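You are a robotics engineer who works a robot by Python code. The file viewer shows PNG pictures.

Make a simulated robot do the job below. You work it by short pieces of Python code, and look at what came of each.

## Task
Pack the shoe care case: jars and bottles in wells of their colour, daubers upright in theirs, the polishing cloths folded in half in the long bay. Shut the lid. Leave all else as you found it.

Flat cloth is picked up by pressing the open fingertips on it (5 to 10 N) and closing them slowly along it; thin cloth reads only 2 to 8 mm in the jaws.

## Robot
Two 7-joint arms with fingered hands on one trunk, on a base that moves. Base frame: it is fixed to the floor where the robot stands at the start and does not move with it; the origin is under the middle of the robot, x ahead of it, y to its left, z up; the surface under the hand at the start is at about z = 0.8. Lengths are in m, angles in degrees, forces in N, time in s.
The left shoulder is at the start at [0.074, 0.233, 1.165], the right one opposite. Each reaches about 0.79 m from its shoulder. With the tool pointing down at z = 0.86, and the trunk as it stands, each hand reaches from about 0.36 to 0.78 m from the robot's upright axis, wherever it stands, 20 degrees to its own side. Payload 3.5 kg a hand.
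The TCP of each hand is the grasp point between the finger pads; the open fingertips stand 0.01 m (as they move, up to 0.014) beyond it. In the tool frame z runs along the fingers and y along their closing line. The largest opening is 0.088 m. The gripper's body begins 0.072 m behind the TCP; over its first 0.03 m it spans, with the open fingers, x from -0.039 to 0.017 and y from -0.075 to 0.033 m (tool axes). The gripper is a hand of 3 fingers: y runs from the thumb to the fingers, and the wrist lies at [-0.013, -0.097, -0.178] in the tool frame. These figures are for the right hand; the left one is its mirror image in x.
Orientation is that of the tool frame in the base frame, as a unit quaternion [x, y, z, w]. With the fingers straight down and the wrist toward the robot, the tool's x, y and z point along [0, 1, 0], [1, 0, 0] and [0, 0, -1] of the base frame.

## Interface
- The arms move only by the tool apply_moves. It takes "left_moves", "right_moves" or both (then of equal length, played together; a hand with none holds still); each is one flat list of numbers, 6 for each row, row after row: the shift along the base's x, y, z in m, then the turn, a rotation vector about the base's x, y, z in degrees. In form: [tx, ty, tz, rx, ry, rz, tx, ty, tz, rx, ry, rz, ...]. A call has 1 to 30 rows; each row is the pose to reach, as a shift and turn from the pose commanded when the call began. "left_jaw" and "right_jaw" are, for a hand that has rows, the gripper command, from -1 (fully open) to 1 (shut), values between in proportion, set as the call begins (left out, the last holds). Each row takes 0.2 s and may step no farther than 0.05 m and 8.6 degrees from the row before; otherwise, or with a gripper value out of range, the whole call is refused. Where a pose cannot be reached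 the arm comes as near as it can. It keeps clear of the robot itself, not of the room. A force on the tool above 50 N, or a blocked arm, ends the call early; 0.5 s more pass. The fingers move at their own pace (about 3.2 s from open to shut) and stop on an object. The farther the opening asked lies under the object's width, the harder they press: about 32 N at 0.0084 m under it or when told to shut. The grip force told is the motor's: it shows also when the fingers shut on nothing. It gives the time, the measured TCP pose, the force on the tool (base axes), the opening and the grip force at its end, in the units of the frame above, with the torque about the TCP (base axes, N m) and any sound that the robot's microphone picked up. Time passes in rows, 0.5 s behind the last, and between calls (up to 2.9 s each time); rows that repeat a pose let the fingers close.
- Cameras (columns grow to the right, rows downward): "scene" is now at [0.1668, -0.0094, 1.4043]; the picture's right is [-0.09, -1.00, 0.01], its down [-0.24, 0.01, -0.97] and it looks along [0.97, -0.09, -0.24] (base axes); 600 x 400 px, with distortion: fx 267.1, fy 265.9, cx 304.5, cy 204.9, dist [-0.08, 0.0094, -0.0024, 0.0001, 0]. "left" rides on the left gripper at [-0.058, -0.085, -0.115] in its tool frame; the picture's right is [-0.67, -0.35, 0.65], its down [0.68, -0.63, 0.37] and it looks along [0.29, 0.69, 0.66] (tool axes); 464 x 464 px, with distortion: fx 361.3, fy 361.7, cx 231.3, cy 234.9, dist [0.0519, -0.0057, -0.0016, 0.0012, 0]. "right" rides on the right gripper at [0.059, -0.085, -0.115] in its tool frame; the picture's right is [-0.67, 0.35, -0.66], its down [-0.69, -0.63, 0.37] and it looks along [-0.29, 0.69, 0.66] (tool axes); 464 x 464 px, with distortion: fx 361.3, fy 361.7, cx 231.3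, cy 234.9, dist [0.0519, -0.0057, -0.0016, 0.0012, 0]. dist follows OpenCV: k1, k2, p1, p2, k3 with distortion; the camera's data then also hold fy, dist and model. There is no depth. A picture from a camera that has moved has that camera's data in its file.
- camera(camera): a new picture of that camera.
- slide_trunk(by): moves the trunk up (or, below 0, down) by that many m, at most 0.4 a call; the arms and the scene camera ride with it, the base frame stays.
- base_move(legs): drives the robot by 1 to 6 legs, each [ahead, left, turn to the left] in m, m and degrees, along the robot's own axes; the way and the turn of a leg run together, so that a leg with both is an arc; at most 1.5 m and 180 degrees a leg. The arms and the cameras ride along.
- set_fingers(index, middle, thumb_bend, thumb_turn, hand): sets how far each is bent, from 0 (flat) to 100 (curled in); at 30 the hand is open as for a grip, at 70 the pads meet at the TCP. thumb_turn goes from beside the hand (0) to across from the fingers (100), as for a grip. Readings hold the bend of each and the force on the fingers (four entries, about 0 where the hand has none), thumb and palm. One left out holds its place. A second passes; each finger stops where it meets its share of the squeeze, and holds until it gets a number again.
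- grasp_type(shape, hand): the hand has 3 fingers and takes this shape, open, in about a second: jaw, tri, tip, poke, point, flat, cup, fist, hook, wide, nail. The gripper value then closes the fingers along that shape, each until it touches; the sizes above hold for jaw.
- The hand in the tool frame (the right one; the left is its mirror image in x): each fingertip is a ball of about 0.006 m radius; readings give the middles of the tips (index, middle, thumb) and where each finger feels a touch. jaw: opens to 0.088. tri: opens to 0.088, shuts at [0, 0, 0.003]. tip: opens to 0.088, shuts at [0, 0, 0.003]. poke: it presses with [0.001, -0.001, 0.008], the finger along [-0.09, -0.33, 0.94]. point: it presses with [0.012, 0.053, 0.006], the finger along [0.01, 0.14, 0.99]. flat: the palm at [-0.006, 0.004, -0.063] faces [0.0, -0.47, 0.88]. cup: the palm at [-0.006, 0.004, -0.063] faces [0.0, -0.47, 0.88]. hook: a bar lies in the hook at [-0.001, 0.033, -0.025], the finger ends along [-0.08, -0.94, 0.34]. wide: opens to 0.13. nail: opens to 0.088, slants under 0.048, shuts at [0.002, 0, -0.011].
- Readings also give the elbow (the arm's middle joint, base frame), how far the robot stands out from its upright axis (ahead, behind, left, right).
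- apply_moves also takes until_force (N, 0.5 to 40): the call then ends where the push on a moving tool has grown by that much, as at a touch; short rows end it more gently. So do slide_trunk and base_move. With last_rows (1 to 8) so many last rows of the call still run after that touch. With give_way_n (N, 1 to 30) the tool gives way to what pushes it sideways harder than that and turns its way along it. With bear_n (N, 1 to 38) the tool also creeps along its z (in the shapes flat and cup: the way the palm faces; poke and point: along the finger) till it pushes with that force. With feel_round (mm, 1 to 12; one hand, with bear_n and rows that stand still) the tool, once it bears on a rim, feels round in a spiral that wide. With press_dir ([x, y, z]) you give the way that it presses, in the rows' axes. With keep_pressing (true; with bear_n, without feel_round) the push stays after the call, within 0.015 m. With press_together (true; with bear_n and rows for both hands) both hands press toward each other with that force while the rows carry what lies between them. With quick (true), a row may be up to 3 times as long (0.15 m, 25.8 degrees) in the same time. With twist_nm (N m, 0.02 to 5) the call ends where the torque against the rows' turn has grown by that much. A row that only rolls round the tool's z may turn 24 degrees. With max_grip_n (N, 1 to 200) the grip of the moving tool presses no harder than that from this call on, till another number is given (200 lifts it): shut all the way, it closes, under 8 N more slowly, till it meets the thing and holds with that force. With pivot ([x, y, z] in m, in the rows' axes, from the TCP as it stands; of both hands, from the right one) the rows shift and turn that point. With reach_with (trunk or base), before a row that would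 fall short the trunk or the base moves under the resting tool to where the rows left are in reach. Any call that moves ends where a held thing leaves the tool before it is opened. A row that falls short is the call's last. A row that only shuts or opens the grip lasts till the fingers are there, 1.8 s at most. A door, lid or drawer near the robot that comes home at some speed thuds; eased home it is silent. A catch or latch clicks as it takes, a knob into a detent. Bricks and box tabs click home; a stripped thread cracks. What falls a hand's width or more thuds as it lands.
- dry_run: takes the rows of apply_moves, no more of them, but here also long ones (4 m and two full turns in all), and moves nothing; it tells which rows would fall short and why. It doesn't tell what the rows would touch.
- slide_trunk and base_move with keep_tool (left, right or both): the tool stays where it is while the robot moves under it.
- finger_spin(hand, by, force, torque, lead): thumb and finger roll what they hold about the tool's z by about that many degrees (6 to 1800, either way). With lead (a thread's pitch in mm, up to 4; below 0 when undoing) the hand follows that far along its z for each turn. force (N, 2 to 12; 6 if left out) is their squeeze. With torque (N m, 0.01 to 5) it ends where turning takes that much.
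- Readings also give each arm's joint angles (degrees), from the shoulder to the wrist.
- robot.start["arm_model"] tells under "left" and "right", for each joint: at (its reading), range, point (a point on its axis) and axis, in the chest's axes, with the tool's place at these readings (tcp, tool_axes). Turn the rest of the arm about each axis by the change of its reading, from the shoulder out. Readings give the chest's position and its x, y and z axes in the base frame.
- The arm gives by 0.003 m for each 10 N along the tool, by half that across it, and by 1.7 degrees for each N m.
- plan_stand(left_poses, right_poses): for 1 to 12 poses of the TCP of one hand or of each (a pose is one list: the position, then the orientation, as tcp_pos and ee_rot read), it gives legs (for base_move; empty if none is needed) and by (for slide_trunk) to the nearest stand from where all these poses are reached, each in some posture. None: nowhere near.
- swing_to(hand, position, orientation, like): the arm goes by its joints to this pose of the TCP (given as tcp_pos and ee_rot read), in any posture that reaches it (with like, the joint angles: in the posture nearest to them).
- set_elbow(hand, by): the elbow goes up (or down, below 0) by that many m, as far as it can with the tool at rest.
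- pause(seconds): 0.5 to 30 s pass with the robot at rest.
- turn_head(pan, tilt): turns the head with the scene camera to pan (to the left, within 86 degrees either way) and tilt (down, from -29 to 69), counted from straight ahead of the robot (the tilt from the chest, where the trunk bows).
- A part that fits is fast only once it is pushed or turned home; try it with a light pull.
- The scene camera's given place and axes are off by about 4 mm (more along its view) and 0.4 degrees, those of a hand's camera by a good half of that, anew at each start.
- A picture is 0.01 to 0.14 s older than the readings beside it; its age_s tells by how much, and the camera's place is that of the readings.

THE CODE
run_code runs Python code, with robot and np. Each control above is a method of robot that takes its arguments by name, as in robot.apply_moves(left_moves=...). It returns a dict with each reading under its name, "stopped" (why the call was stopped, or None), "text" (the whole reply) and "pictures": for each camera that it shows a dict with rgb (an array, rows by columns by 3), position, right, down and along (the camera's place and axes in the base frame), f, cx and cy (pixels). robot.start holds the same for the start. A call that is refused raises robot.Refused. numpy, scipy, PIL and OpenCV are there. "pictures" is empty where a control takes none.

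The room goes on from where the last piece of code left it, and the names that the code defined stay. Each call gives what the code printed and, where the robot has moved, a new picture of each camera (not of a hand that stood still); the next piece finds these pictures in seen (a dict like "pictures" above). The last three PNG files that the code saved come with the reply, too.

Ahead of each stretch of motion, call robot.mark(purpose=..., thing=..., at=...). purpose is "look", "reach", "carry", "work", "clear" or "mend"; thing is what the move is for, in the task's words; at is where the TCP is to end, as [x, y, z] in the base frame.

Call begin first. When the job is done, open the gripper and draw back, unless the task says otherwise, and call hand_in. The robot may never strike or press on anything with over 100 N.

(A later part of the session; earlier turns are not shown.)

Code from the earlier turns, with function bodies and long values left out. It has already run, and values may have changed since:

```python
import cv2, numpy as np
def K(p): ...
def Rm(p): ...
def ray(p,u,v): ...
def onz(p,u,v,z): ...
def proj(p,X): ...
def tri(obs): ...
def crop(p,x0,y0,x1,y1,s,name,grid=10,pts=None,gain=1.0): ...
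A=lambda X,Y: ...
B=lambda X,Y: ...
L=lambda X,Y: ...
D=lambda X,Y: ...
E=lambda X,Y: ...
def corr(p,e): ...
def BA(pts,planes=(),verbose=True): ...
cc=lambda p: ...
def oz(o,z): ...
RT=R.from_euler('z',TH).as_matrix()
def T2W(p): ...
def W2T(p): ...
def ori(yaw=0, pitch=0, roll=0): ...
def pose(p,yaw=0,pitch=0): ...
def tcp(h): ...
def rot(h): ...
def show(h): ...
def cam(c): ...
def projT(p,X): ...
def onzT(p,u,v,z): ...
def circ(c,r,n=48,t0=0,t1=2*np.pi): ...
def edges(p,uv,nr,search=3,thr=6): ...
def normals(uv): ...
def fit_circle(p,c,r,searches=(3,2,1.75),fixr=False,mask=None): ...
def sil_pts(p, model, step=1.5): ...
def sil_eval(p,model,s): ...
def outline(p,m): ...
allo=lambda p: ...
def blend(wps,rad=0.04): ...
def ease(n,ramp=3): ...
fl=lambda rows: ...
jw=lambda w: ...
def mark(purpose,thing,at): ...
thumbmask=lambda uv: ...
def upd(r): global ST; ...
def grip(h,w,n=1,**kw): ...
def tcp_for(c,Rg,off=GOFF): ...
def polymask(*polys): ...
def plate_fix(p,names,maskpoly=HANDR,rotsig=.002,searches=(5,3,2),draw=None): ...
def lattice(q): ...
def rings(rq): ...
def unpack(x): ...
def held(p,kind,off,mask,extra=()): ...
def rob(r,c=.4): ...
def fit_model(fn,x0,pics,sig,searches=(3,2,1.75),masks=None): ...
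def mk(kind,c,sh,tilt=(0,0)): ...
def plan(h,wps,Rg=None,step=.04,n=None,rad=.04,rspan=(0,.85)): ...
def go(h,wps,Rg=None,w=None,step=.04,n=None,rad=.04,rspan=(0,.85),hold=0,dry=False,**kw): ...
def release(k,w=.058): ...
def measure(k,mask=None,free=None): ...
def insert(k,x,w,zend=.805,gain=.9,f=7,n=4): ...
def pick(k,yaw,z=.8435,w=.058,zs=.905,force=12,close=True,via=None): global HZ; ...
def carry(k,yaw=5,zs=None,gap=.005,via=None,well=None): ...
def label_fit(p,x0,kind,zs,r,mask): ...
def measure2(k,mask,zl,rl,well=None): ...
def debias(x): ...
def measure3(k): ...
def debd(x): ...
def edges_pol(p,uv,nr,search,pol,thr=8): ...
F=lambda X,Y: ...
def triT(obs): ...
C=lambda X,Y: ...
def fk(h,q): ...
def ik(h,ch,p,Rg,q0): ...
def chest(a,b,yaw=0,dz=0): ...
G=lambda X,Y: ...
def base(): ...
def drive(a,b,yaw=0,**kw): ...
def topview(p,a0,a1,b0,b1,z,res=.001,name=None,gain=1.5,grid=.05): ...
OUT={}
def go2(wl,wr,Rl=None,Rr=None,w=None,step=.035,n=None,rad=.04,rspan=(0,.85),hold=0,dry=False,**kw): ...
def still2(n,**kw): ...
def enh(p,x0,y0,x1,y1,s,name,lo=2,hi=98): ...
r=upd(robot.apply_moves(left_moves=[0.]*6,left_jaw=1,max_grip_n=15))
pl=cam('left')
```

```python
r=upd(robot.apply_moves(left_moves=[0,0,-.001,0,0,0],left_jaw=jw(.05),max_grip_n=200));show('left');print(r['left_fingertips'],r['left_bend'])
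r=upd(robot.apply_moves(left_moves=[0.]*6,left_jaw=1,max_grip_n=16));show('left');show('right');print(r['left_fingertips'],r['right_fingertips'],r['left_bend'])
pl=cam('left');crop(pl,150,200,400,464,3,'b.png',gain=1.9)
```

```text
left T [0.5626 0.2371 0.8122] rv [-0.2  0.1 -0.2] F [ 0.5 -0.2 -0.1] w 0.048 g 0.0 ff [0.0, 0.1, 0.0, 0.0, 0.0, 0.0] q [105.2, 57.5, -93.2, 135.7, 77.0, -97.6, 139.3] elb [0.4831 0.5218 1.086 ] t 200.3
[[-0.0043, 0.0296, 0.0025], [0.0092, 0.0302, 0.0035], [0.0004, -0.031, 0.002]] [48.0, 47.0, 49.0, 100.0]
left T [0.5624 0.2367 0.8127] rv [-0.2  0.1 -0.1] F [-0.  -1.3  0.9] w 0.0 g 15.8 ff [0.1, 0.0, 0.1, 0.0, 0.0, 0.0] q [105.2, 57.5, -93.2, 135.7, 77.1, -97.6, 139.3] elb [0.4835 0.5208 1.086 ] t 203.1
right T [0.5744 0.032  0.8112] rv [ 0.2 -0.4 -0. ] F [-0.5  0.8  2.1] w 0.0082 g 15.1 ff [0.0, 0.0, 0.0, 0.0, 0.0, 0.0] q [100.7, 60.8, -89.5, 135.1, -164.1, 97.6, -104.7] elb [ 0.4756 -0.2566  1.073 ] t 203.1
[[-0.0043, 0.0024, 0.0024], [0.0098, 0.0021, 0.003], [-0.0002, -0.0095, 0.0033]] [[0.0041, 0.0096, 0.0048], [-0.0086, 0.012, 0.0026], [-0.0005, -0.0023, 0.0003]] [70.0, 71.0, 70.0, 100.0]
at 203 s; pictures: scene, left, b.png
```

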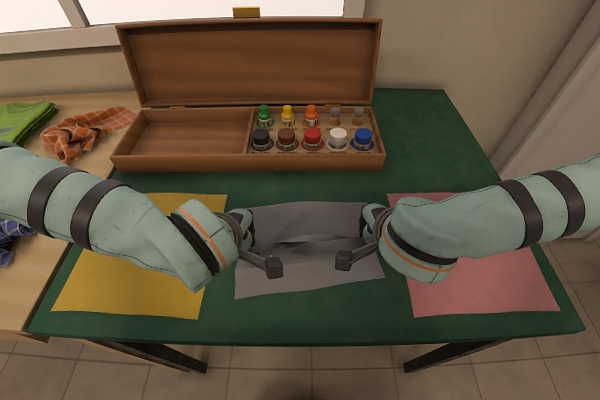

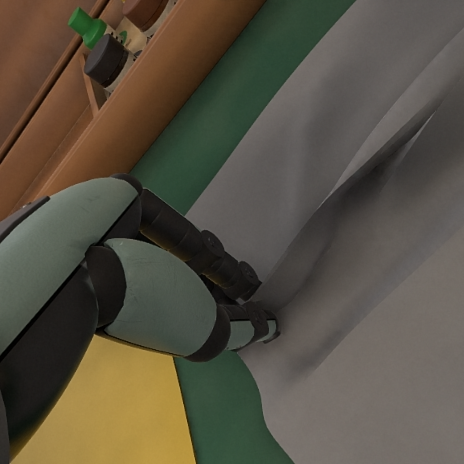

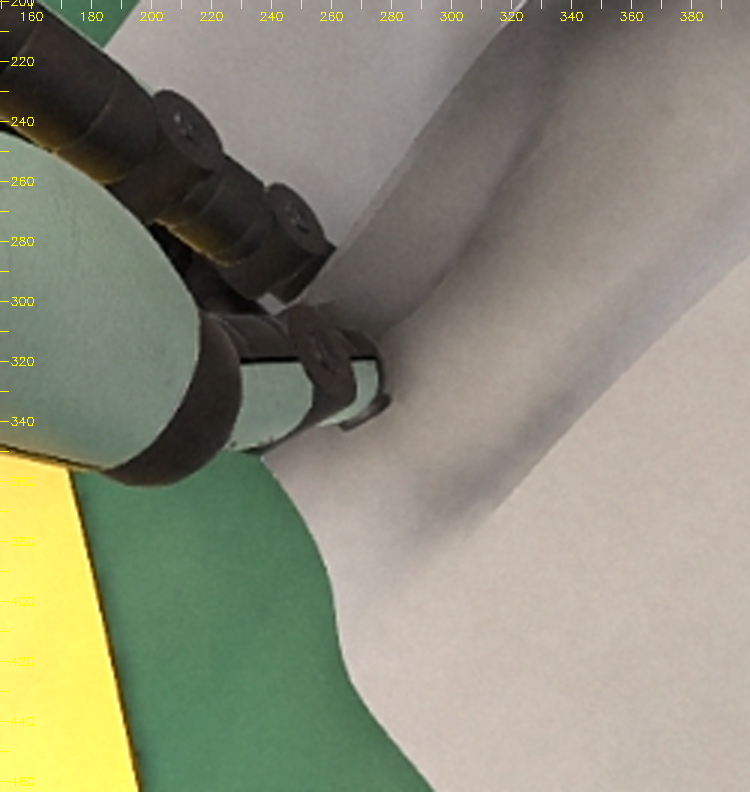

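```python
mark('carry','grey polishing cloth',[.572,.030,.95])
r=go2([[.564,.237,.85],[.57,.238,.95]],[[.574,.032,.85],[.572,.031,.95]],ori(0),ori(0),step=.016)
print(r['left_fingertips'],r['right_fingertips'])
```

```text
left T [0.5695 0.239  0.9495] rv [-0.2  0.1 -0.1] F [ 1.  -1.9  0.6] w 0.0 g 15.8 ff [0.1, 0.0, 0.0, 0.1, 0.0, 0.0] q [123.0, 66.0, -83.6, 133.4, 104.0, -98.5, 127.4] elb [0.4467 0.5357 1.172 ] t 206.7
right T [0.5722 0.0311 0.949 ] rv [0.1 0.1 0.1] F [-1.2  1.4 -0.1] w 0.0082 g 15.0 ff [0.0, 0.0, 0.1, 0.0, 0.1, 0.0] q [116.8, 68.4, -77.4, 134.2, -139.2, 102.5, -117.7] elb [ 0.4463 -0.2668  1.152 ] t 206.7
[[-0.0057, 0.0011, 0.0038], [0.0094, 0.0014, 0.003], [-0.0009, -0.0087, 0.003]] [[0.0041, 0.0096, 0.0048], [-0.0086, 0.012, 0.0026], [-0.001, -0.0023, 0.0]]
at 207 s; pictures: scene, right, left
```

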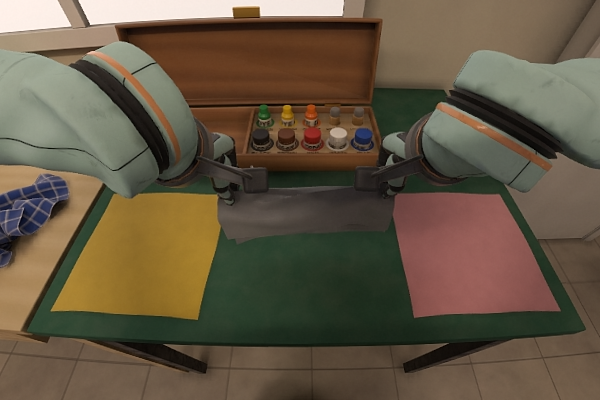

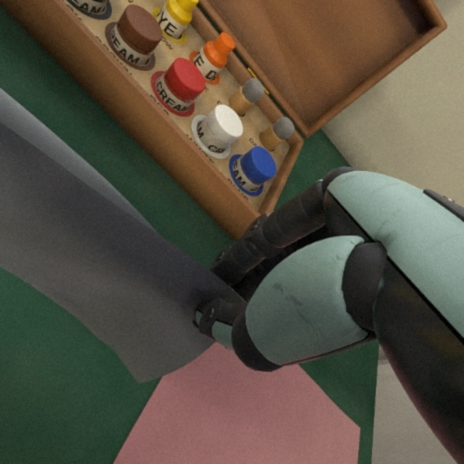

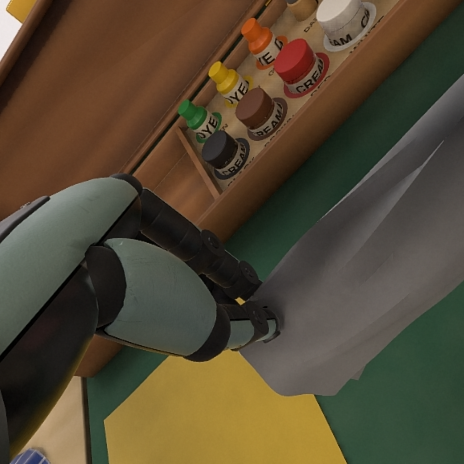

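```python
S=cam('scene');pr=cam('right');pl=cam('left')
crop(S,200,160,420,270,6,'a.png',gain=2.2)
crop(pl,200,60,464,420,3,'b.png',gain=2)
crop(pr,0,60,280,420,3,'c.png',gain=2)
```

```text
at 207 s; pictures: a.png, b.png, c.png
```

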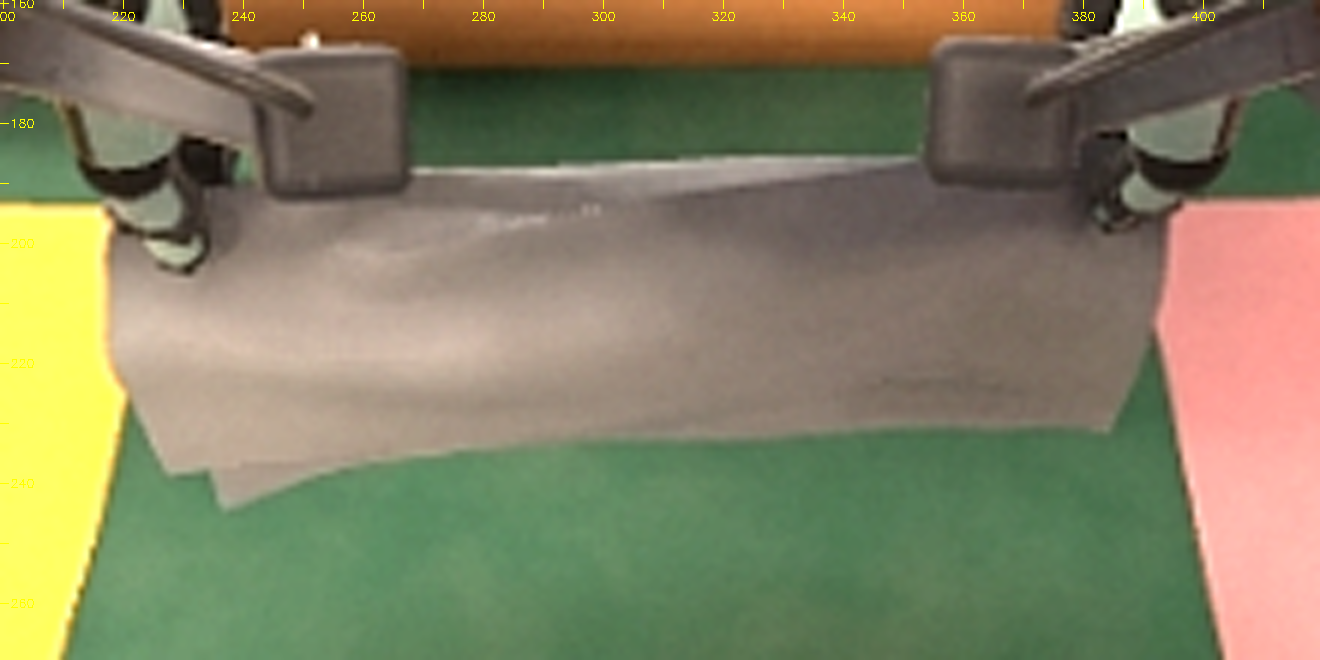

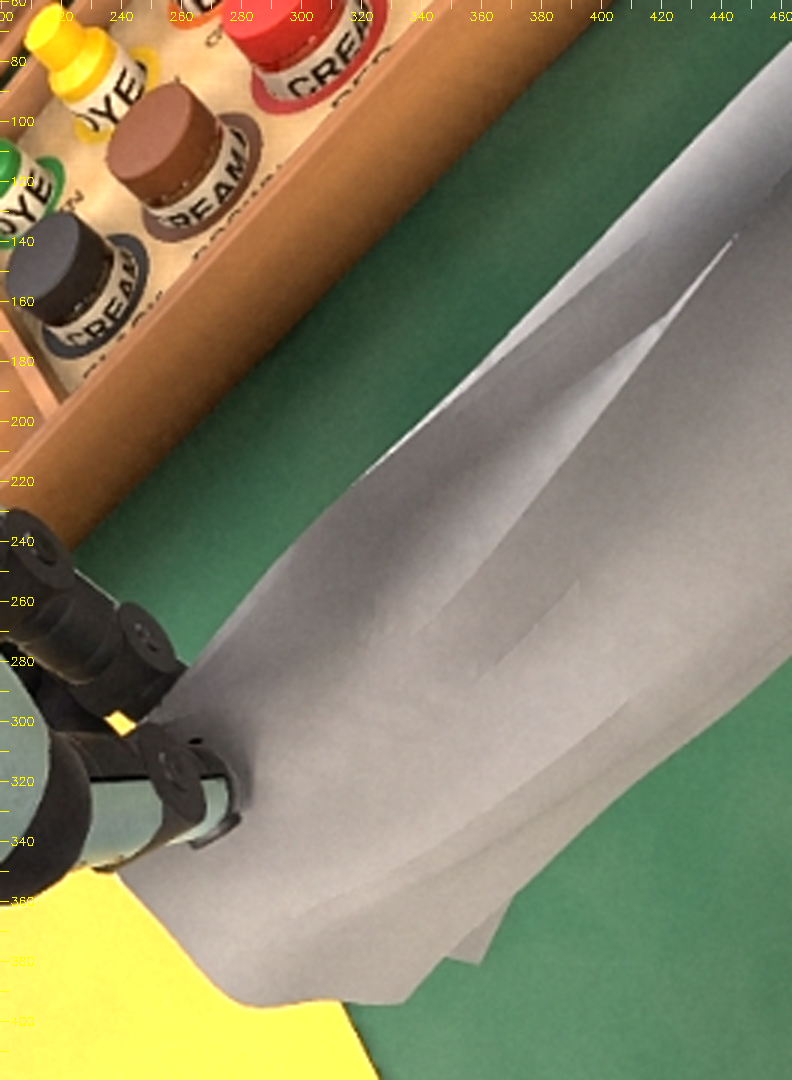

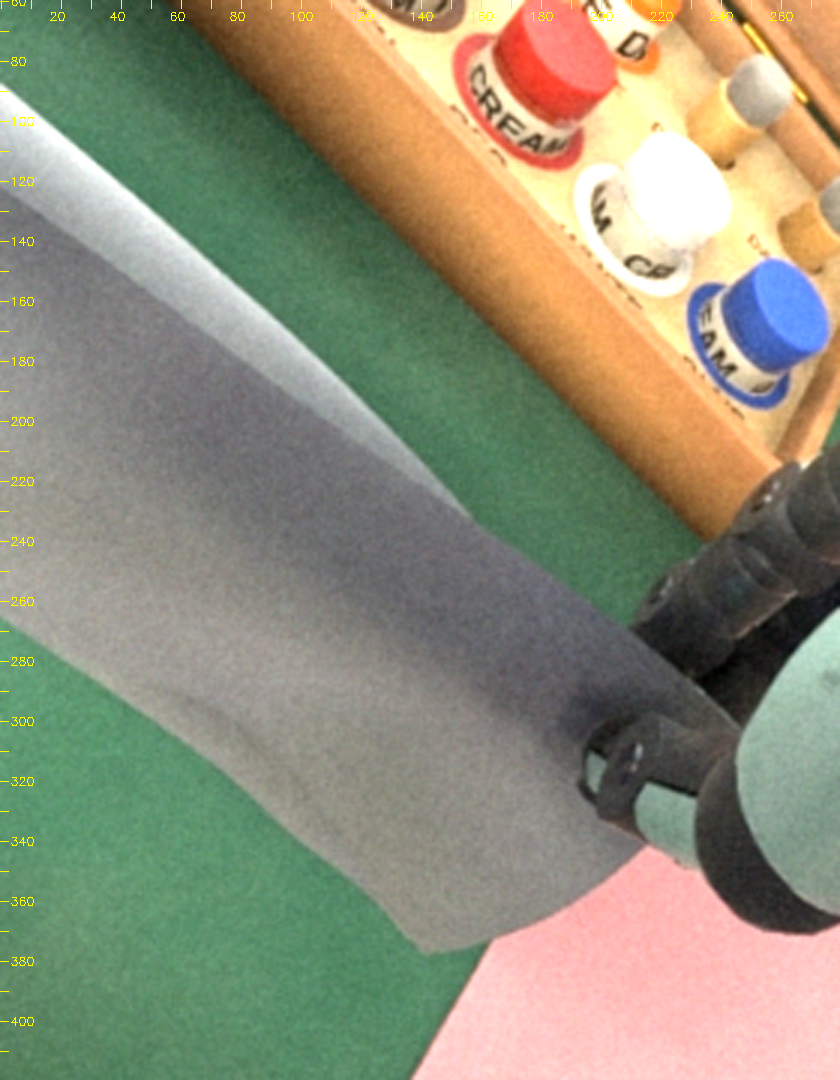

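```python
print('NL',triT([(S,227.3,238.0),(pl,334,393.5)]))
print('FL',triT([(S,237,244.2),(pl,359.3,380.5)]))
print('NR',triT([(S,384.3,231),(pr,142,377)]))
def onaT(p,u,v,a):
    q=cc(p);d=RT.T@ray(q,u,v);o=W2T(q['position']);return o+d*(a-o[0])/d[0]
print(onaT(S,305,232.3,.565),onaT(S,305,187,.575),onaT(pr,235,293,.575))
```

```text
NL (array([0.545 , 0.2567, 0.8685]), [array([0.4, 0.2]), array([-1.3,  0.4])])
FL (array([0.5524, 0.2497, 0.8371]), [array([0., 0.]), array([-0.1,  0. ])])
NR (array([0.5649, 0.0088, 0.8595]), [array([ 1.2, -0.4]), array([-3.2, -1.1])])
[0.565  0.1382 0.8546] [0.575  0.1386 0.9528] [0.575  0.0307 0.961 ]
at 207 s; pictures: none, as the robot has not moved
```

```python
bl_,br_=tcp('left')[1],tcp('right')[1]
lay=lambda b:[[.70,b,.995],[.895,b,.985],[.90,b,.93],[.86,b,.885],[.805,b,.835]]
print(go2(lay(bl_),lay(br_),ori(0,12),ori(0,12),dry=True,step=.04))
mark('carry','grey polishing cloth',[.58,.312,.95])
c,hd=base()
r=drive(.115,c[1]+.416-.133)
```

```text
every row is in reach
left fingertips at the last pose, as now bent (base frame): [[0.838, -0.072, 0.832], [0.842, -0.057, 0.832], [0.829, -0.064, 0.83]]
right fingertips at the last pose, as now bent (base frame): [[0.774, -0.259, 0.833], [0.771, -0.272, 0.836], [0.76, -0.26, 0.835]]
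base (array([0.1138, 0.4251]), np.float64(-0.021467203810157542)) [0.2586, 0.3561, -21.0]
left T [0.5809 0.5235 0.9492] rv [-0.2  0.1 -0.3] F [-1.5 -0.1  0.3] w 0.0 g 16.1 ff [0.0, 0.1, 0.0, 0.0, 0.1, 0.0] q [123.0, 65.9, -83.7, 133.3, 103.9, -98.5, 127.4] elb [0.4587 0.8198 1.172 ] t 209.7
right T [0.5829 0.3163 0.9491] rv [ 0.   0.  -0.1] F [-0.4  1.3  0.9] w 0.0082 g 14.6 ff [0.0, 0.0, 0.1, 0.1, 0.0, 0.0] q [116.8, 68.4, -77.4, 134.2, -139.2, 102.5, -117.7] elb [0.456  0.0176 1.152 ] t 209.7
at 210 s; pictures: scene, right, left
```

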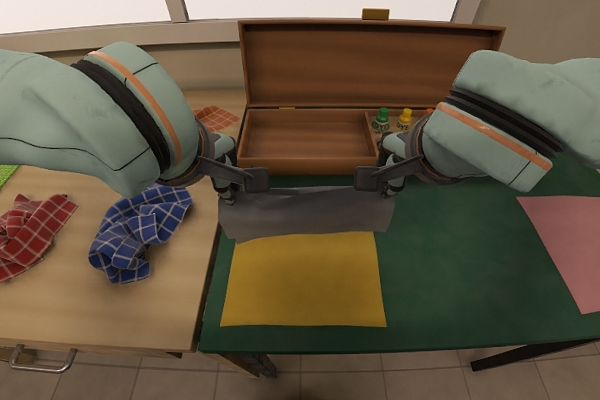

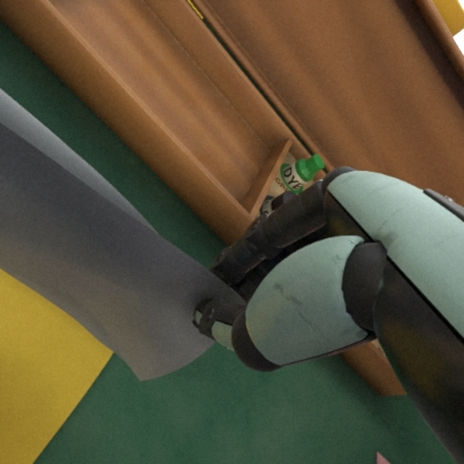

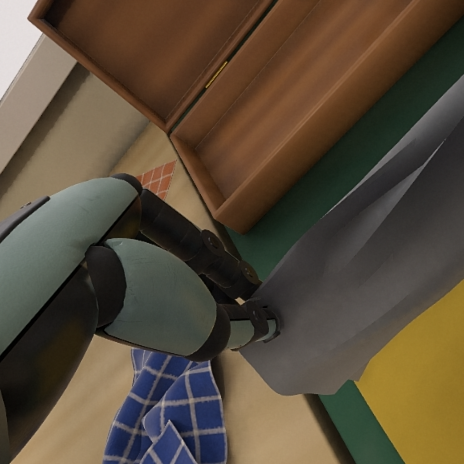

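```python
S11=seen['scene'];S11['cam']='scene';L11=seen['left'];L11['cam']='left';R11=seen['right'];R11['cam']='right'
topview(S11,.72,1.0,.2,.62,.847,res=.0005,name='a.png',grid=.02)
BL,BR=.5215,.3140
mark('carry','grey polishing cloth',[.805,BR,.835])
pre=lambda b:[[.68,b,.995],[.895,b,.99],[.905,b,.932]]
r=go2(pre(BL),pre(BR),ori(0,8),ori(0,8),step=.025,rad=.035)
```

```text
left T [0.9049 0.5207 0.9326] rv [-0.  -7.9 -0.2] F [ 0.6 -1.6  0.5] w 0.0 g 16.2 ff [0.0, 0.1, 0.1, 0.0, 0.0, 0.0] q [108.5, 33.1, -74.4, 47.0, 83.2, -69.3, 63.7] elb [0.5338 0.6826 1.078 ] t 214.4
right T [0.9049 0.3138 0.9317] rv [ 0.  -7.8  0. ] F [-0.5  1.6  0.2] w 0.0082 g 15.2 ff [0.1, 0.0, 0.1, 0.0, 0.0, 0.0] q [109.2, 36.3, -78.4, 49.1, -130.6, 67.0, -153.7] elb [0.5315 0.1558 1.084 ] t 214.4
at 215 s; pictures: scene, right, left, a.png
```

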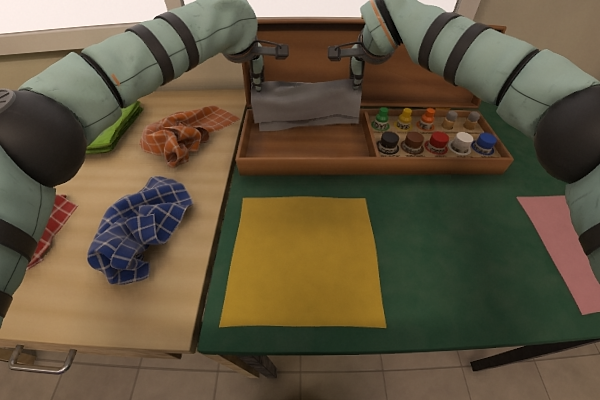

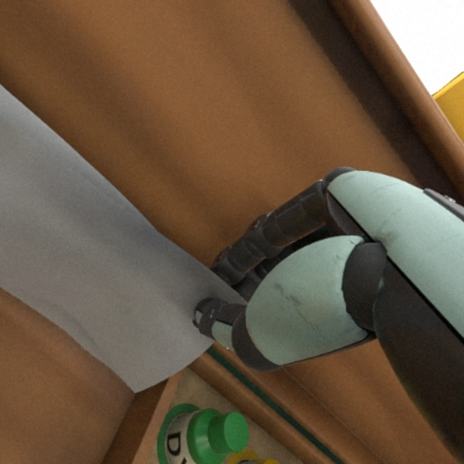

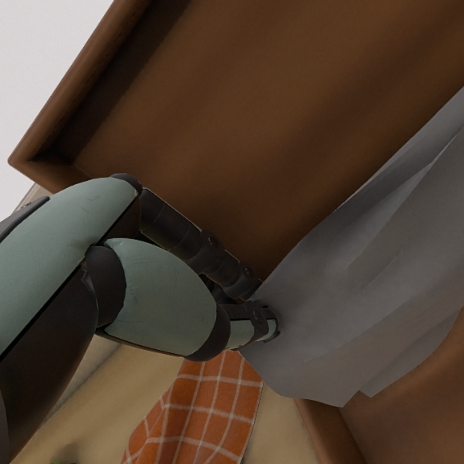

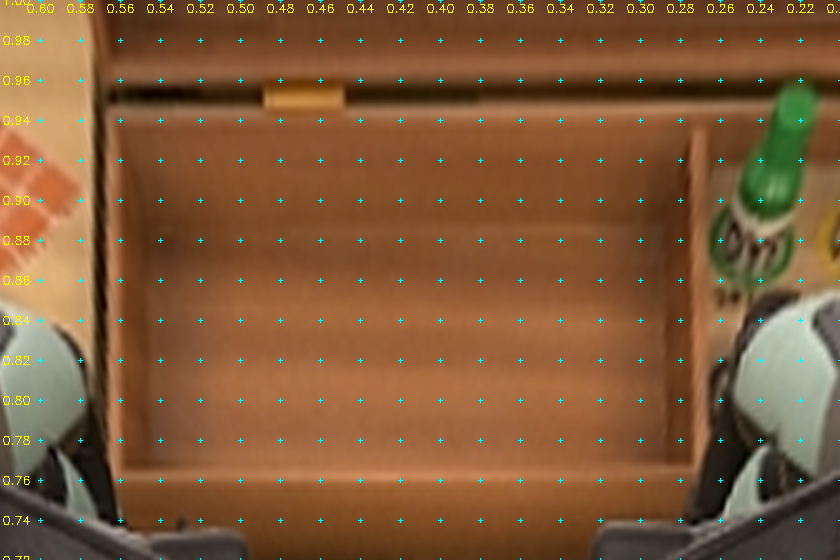

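```python
S=cam('scene');crop(S,220,60,400,190,6,'a.png',gain=2.0)
lay=lambda b:[[.898,b,.912],[.875,b,.888],[.84,b,.862],[.803,b,.836]]
r=go2(lay(BL),lay(BR),ori(0,12),ori(0,12),step=.012,rad=.02)
S=cam('scene');crop(S,220,80,400,200,6,'b.png',gain=2.0)
```

```text
left T [0.8034 0.5216 0.8359] rv [ -0.  -12.    0.1] F [ 0.8 -1.2  0.2] w 0.0 g 15.6 ff [0.0, 0.0, 0.1, 0.0, 0.0, 0.0] q [99.2, 48.2, -83.4, 90.5, 62.6, -73.5, 101.6] elb [0.5146 0.7717 1.05  ] t 218.8
right T [0.8029 0.3138 0.8366] rv [  0.1 -11.9  -0.1] F [1.6 0.7 1.7] w 0.0082 g 15.2 ff [0.0, 0.0, 0.0, 0.0, 0.1, 0.1] q [98.2, 51.0, -82.8, 92.1, -157.9, 72.3, -120.0] elb [0.5085 0.0677 1.05  ] t 218.8
at 219 s; pictures: scene, right, left, a.png, b.png
```

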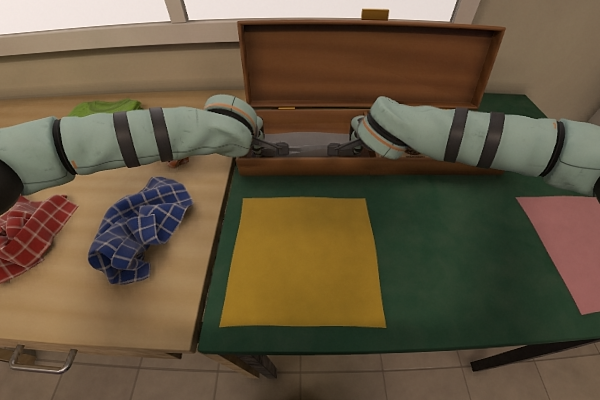

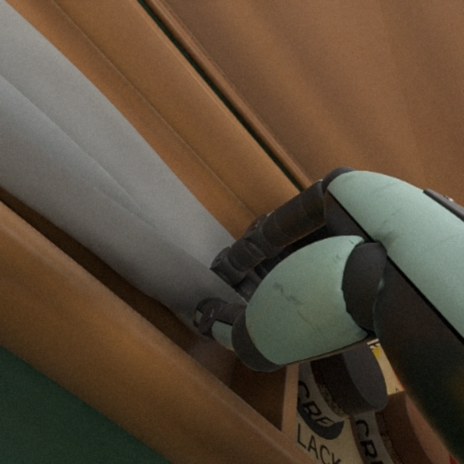

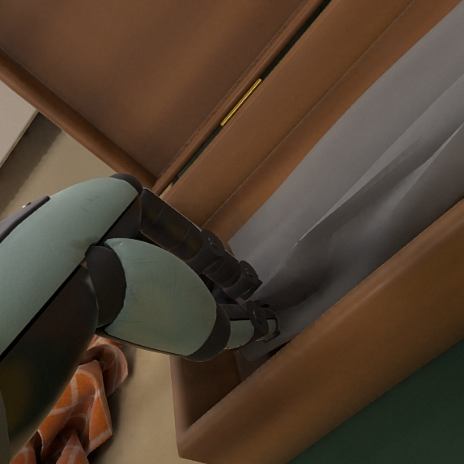

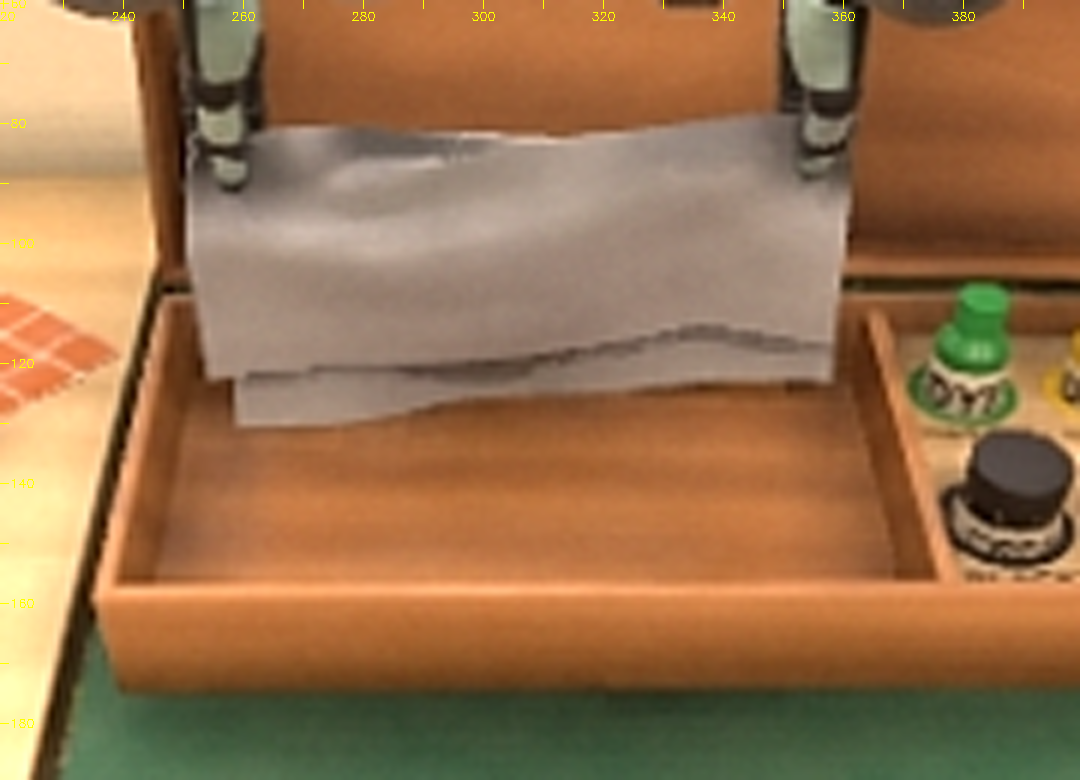

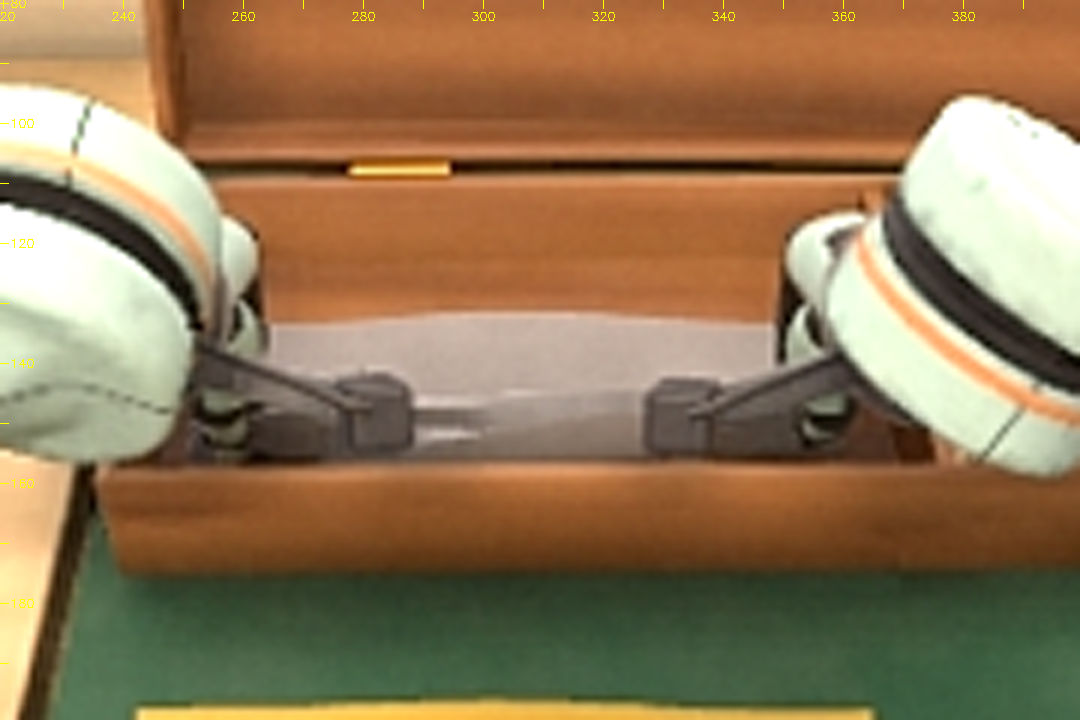

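```python
mark('clear','grey polishing cloth',[.80,BR,.89])
r=still2(1,left_jaw=jw(.028),right_jaw=jw(.028),max_grip_n=200)
al,ar,bl,br=OUT['yellow']
YL,YR=.5305,.317
mark('reach','yellow polishing cloth',[.567,YR,.81])
r=go2([[.797,BL,.895],[.66,YL,.905],[.569,YL,.86]],[[.797,BR,.895],[.66,YR,.905],[.567,YR,.86]],ori(0),ori(0),step=.03,rad=.03,rspan=(.2,.9))
S=cam('scene');crop(S,220,80,400,200,7,'b.png',gain=2.0)
topview(S,.72,1.0,.2,.62,.813,res=.0005,name='a.png',grid=.02,gain=2)
```

```text
left T [0.8036 0.5218 0.8356] rv [  0.1 -11.9  -0.1] F [0.7 0.2 0.6] w 0.0296 g 0.1 ff [0.0, 0.0, 0.1, 0.1, 0.0, 0.0] q [99.2, 48.3, -83.4, 90.7, 62.6, -73.6, 101.7] elb [0.5146 0.7717 1.05  ] t 220.1
right T [0.8044 0.3129 0.8369] rv [ -0.  -11.8  -0.1] F [4.8 0.2 3.1] w 0.0285 g 0.0 ff [0.0, 0.1, 0.0, 0.0, 5.3, 0.0] q [98.3, 51.1, -82.7, 91.8, -157.5, 72.1, -120.3] elb [0.5085 0.0677 1.051 ] t 220.1
[[-0.0057, 0.0207, 0.0025], [0.0093, 0.0206, 0.0032], [-0.0001, -0.0216, 0.0019]] [[0.0054, 0.0195, 0.004], [-0.0084, 0.02, 0.0034], [-0.0007, -0.0188, 0.0024]]
left T [0.5687 0.5304 0.8602] rv [ 0.2 -0.3  0.3] F [ 0.2 -0.   0.5] w 0.0293 g 0.0 ff [0.1, 0.0, 0.1, 0.1, 0.0, 0.1] q [109.6, 62.2, -87.7, 138.8, 87.2, -100.9, 137.6] elb [0.4821 0.8202 1.113 ] t 223.5
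right T [0.5657 0.3174 0.86  ] rv [-0.1 -0.5 -0. ] F [0.5 0.3 1. ] w 0.0273 g 0.0 ff [0.0, 0.0, 0.0, 0.0, 0.0, 0.0] q [106.7, 63.4, -85.0, 140.1, -157.0, 102.7, -106.9] elb [0.4778 0.0249 1.104 ] t 223.5
at 223 s; pictures: scene, right, left, b.png, a.png
```

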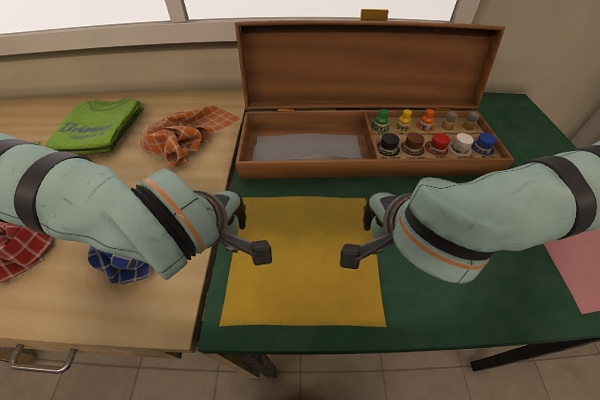

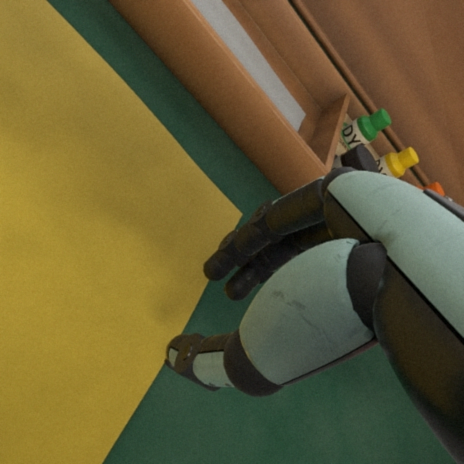

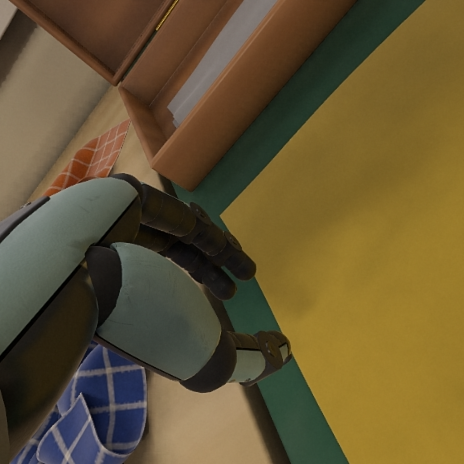

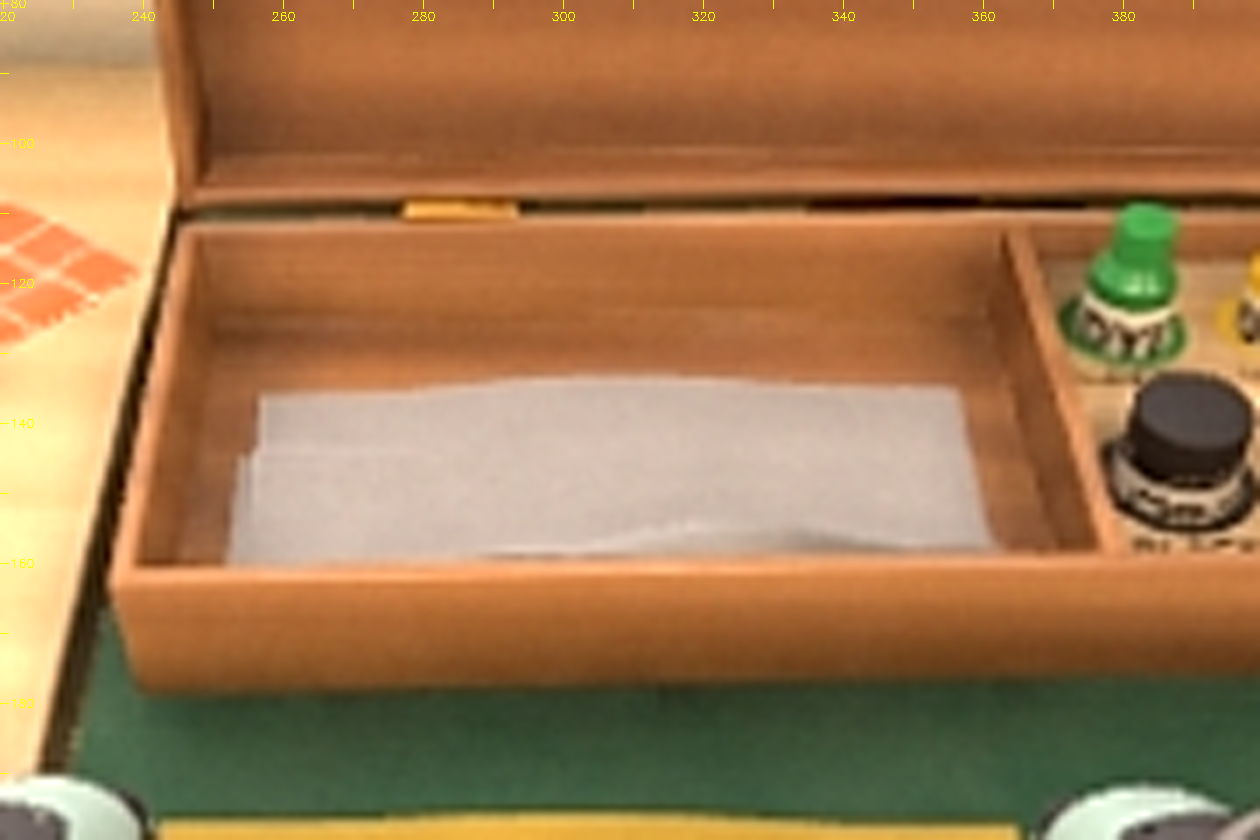

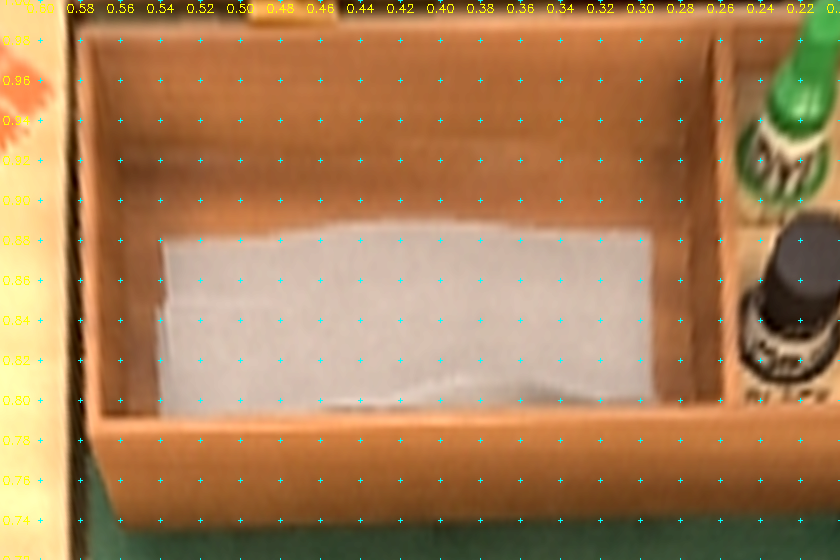

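```python
S12=seen['scene'];S12['cam']='scene'
topview(S12,.70,1.0,-.08,.62,.847,res=.0006,name='a.png',grid=.02,gain=1.8)
def fake(h,p,Rg):
    q=dict(cam(h)) if h not in FK_ else dict(FK_[h]);FK_[h]=q.copy()
    M=Rg@rot(h).T;q['position']=T2W(p)+M@(np.array(q['position'])-T2W(tcp(h)))
    for k in('right','down','along'): q[k]=M@q[k]
    return q
FK_={}
tp=np.array([[.775,b,.815] for b in (.29,.33,.38,.42,.48,.54)])
for p,yaw,pt in [([.84,.29,.93],45,0),([.85,.27,.93],55,0),([.85,.25,.92],70,0),([.85,.31,.97],25,-15),([.86,.29,.95],40,-10)]:
    q=fake('right',p,ori(yaw,pt));print(p,yaw,pt,W2T(q['position']).round(3),projT(q,tp).round().tolist(),go('right',[[.65,.31,.93],p],ori(yaw,pt),dry=True))
```

```text
[0.84, 0.29, 0.93] 45 0 [0.739 0.27  1.045] [[-33.0, 374.0], [-34.0, 295.0], [-35.0, 208.0], [-37.0, 146.0], [-41.0, 64.0], [-45.0, -9.0]] right hand would fall short: row 7, 8, 9, 10, 11 (row 7: joint 7 at its end (1 is at the shoulder); short by 0.017 m and 3.0 degrees; another posture 
[0.85, 0.27, 0.93] 55 0 [0.754 0.233 1.045] [[-47.0, 309.0], [-31.0, 237.0], [-16.0, 162.0], [-5.0, 111.0], [7.0, 45.0], [17.0, -11.0]] right hand would fall short: row 8, 9, 10, 11, 12, 13 (row 8: joint 7 at its end (1 is at the shoulder); short by 0.03 m and 6.0 degrees; another post
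[0.85, 0.25, 0.92] 70 0 [0.767 0.189 1.035] [[1.0, 239.0], [30.0, 185.0], [59.0, 131.0], [78.0, 95.0], [101.0, 51.0], [119.0, 15.0]] right hand would fall short: row 8, 9, 10, 11, 12, 13, 14, 15 (row 8: joint 7 at its end (1 is at the shoulder); short by 0.023 m and 6.0 degrees; the
[0.85, 0.31, 0.97] 25 -15 [0.778 0.34  1.103] [[13.0, 396.0], [-14.0, 339.0], [-48.0, 267.0], [-78.0, 208.0], [-124.0, 116.0], [-175.0, 17.0]] right hand would fall short: row 7, 8, 9, 10, 11 (row 7: joint 7 at its end (1 is at the shoulder); short by 0.004 m and 0.0 degrees; the last pose is
[0.86, 0.29, 0.95] 40 -10 [0.774 0.293 1.078] [[-49.0, 363.0], [-56.0, 291.0], [-66.0, 206.0], [-74.0, 141.0], [-86.0, 49.0], [-99.0, -39.0]] right hand would fall short: row 7, 8, 9, 10, 11, 12 (row 7: joint 7 at its end (1 is at the shoulder); short by 0.004 m and 1.0 degrees; the last pos
at 223 s; pictures: scene, a.png
```

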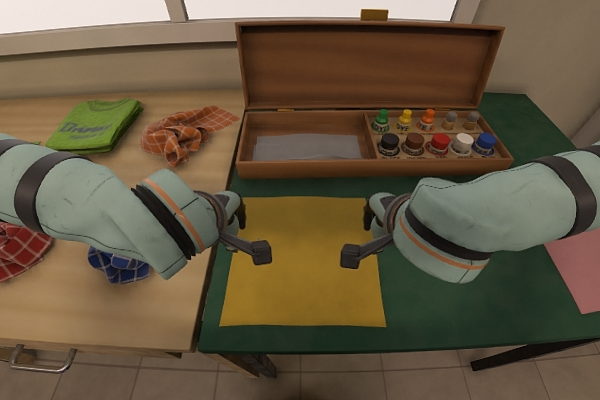

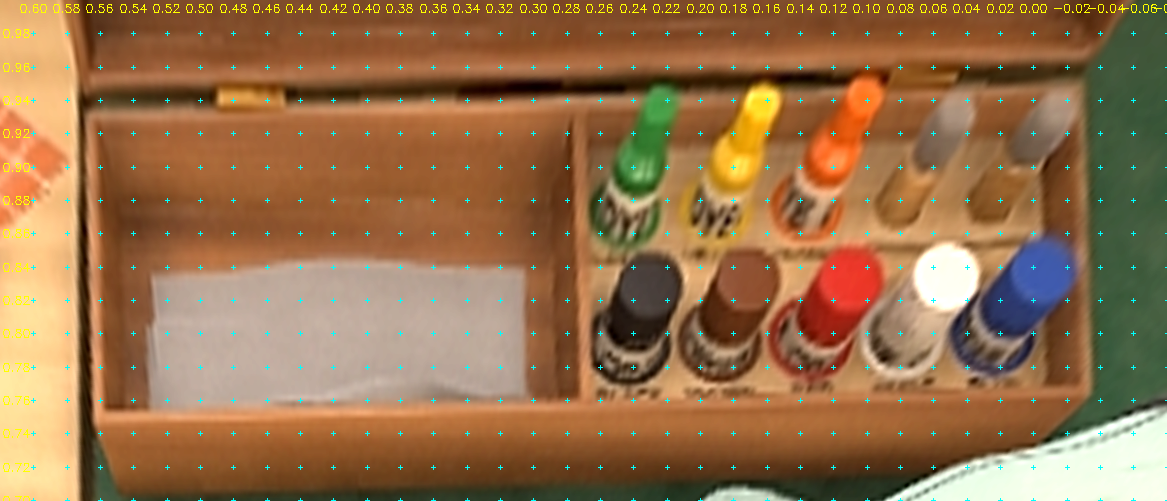

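```python
tp=np.array([[.768,b,.815] for b in (.29,.35,.42,.48,.54)])
for h,sg in (('right',1),('left',-1)):
  for a,z,pt,yaw in [(.68,.93,-30,0),(.68,.93,-35,-20),(.70,.92,-25,-20),(.66,.92,-35,-35),(.70,.95,-35,-10)]:
    b=.416-sg*.10;p=[a,b,z]
    q=fake(h,p,ori(yaw*sg,pt));print(h,p,yaw,pt,W2T(q['position']).round(3),projT(q,tp).round().tolist(),go(h,[p],ori(yaw*sg,pt),dry=True)[:110])
```

```text
right [0.68, 0.31599999999999995, 0.93] 0 -30 [0.663 0.373 1.072] [[256.0, 214.0], [204.0, 157.0], [133.0, 80.0], [61.0, 1.0], [-27.0, -97.0]] every row is in reach
right [0.68, 0.31599999999999995, 0.93] -20 -35 [0.696 0.371 1.073] [[245.0, 171.0], [173.0, 132.0], [71.0, 76.0], [-38.0, 15.0], [-179.0, -64.0]] every row is in reach
right [0.7, 0.31599999999999995, 0.92] -20 -25 [0.692 0.38  1.06 ] [[217.0, 214.0], [143.0, 177.0], [33.0, 122.0], [-91.0, 60.0], [-259.0, -25.0]] every row is in reach
right [0.66, 0.31599999999999995, 0.92] -35 -35 [0.689 0.365 1.063] [[229.0, 122.0], [143.0, 98.0], [19.0, 62.0], [-119.0, 22.0], [-301.0, -32.0]] every row is in reach
right [0.7, 0.31599999999999995, 0.95] -10 -35 [0.706 0.373 1.093] [[235.0, 208.0], [175.0, 163.0], [91.0, 101.0], [4.0, 36.0], [-103.0, -46.0]] every row is in reach
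left [0.68, 0.516, 0.93] 0 -30 [0.663 0.458 1.072] [[487.0, -93.0], [399.0, 2.0], [316.0, 91.0], [257.0, 155.0], [205.0, 211.0]] every row is in reach
left [0.68, 0.516, 0.93] -20 -35 [0.696 0.46  1.073] [[635.0, -59.0], [497.0, 17.0], [373.0, 85.0], [289.0, 131.0], [217.0, 170.0]] every row is in reach
left [0.7, 0.516, 0.92] -20 -25 [0.693 0.452 1.06 ] [[713.0, -20.0], [548.0, 61.0], [409.0, 130.0], [318.0, 175.0], [244.0, 212.0]] every row is in reach
left [0.66, 0.516, 0.92] -35 -35 [0.69  0.466 1.063] [[755.0, -26.0], [577.0, 25.0], [422.0, 70.0], [319.0, 99.0], [234.0, 122.0]] every row is in reach
left [0.7, 0.516, 0.95] -10 -35 [0.706 0.459 1.093] [[561.0, -42.0], [455.0, 37.0], [356.0, 110.0], [286.0, 162.0], [226.0, 206.0]] every row is in reach
at 223 s; pictures: scene
```

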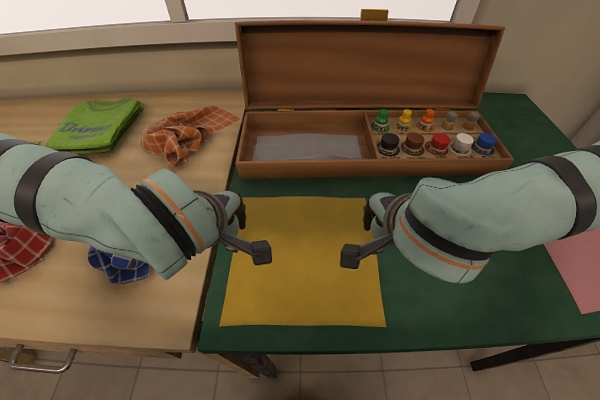

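```python
wl,wr=[[.73,.55,.94]],[[.73,.285,.94]]
d=go2(wl,wr,ori(0,-30),ori(0,-30),dry=True);print(d[:200])
assert 'every row' in d
mark('look','fold of the grey polishing cloth in the long bay',wr[0])
r=go2(wl,wr,ori(0,-30),ori(0,-30),step=.035)
pr=cam('right');pl=cam('left')
crop(pr,60,0,400,290,3,'a.png',gain=2)
crop(pl,64,0,404,290,3,'b.png',gain=2.2)
```

```text
every row is in reach
left fingertips at the last pose, as now bent (base frame): [[0.891, 0.241, 0.927], [0.896, 0.254, 0.927], [0.86, 0.258, 0.949]]
right fingertips at the last pose, as now bent (b
left T [0.7296 0.5493 0.9404] rv [-0.3 30.3  0.1] F [-1.4 -1.7 -2.3] w 0.0293 g 0.0 ff [0.1, 0.1, 0.0, 0.0, 0.0, 0.0] q [114.3, 48.3, -81.0, 69.8, 133.4, -107.1, 80.5] elb [0.5125 0.7494 1.124 ] t 225.8
right T [0.7304 0.2855 0.9396] rv [ 0.1 30.3 -0.1] F [-3.6  1.8  0.7] w 0.0273 g 0.0 ff [0.1, 0.0, 0.0, 0.0, 0.0, 0.0] q [115.5, 50.8, -84.4, 70.7, -111.5, 104.7, -168.5] elb [0.5064 0.0926 1.13  ] t 225.8
at 226 s; pictures: scene, right, left, a.png, b.png
```

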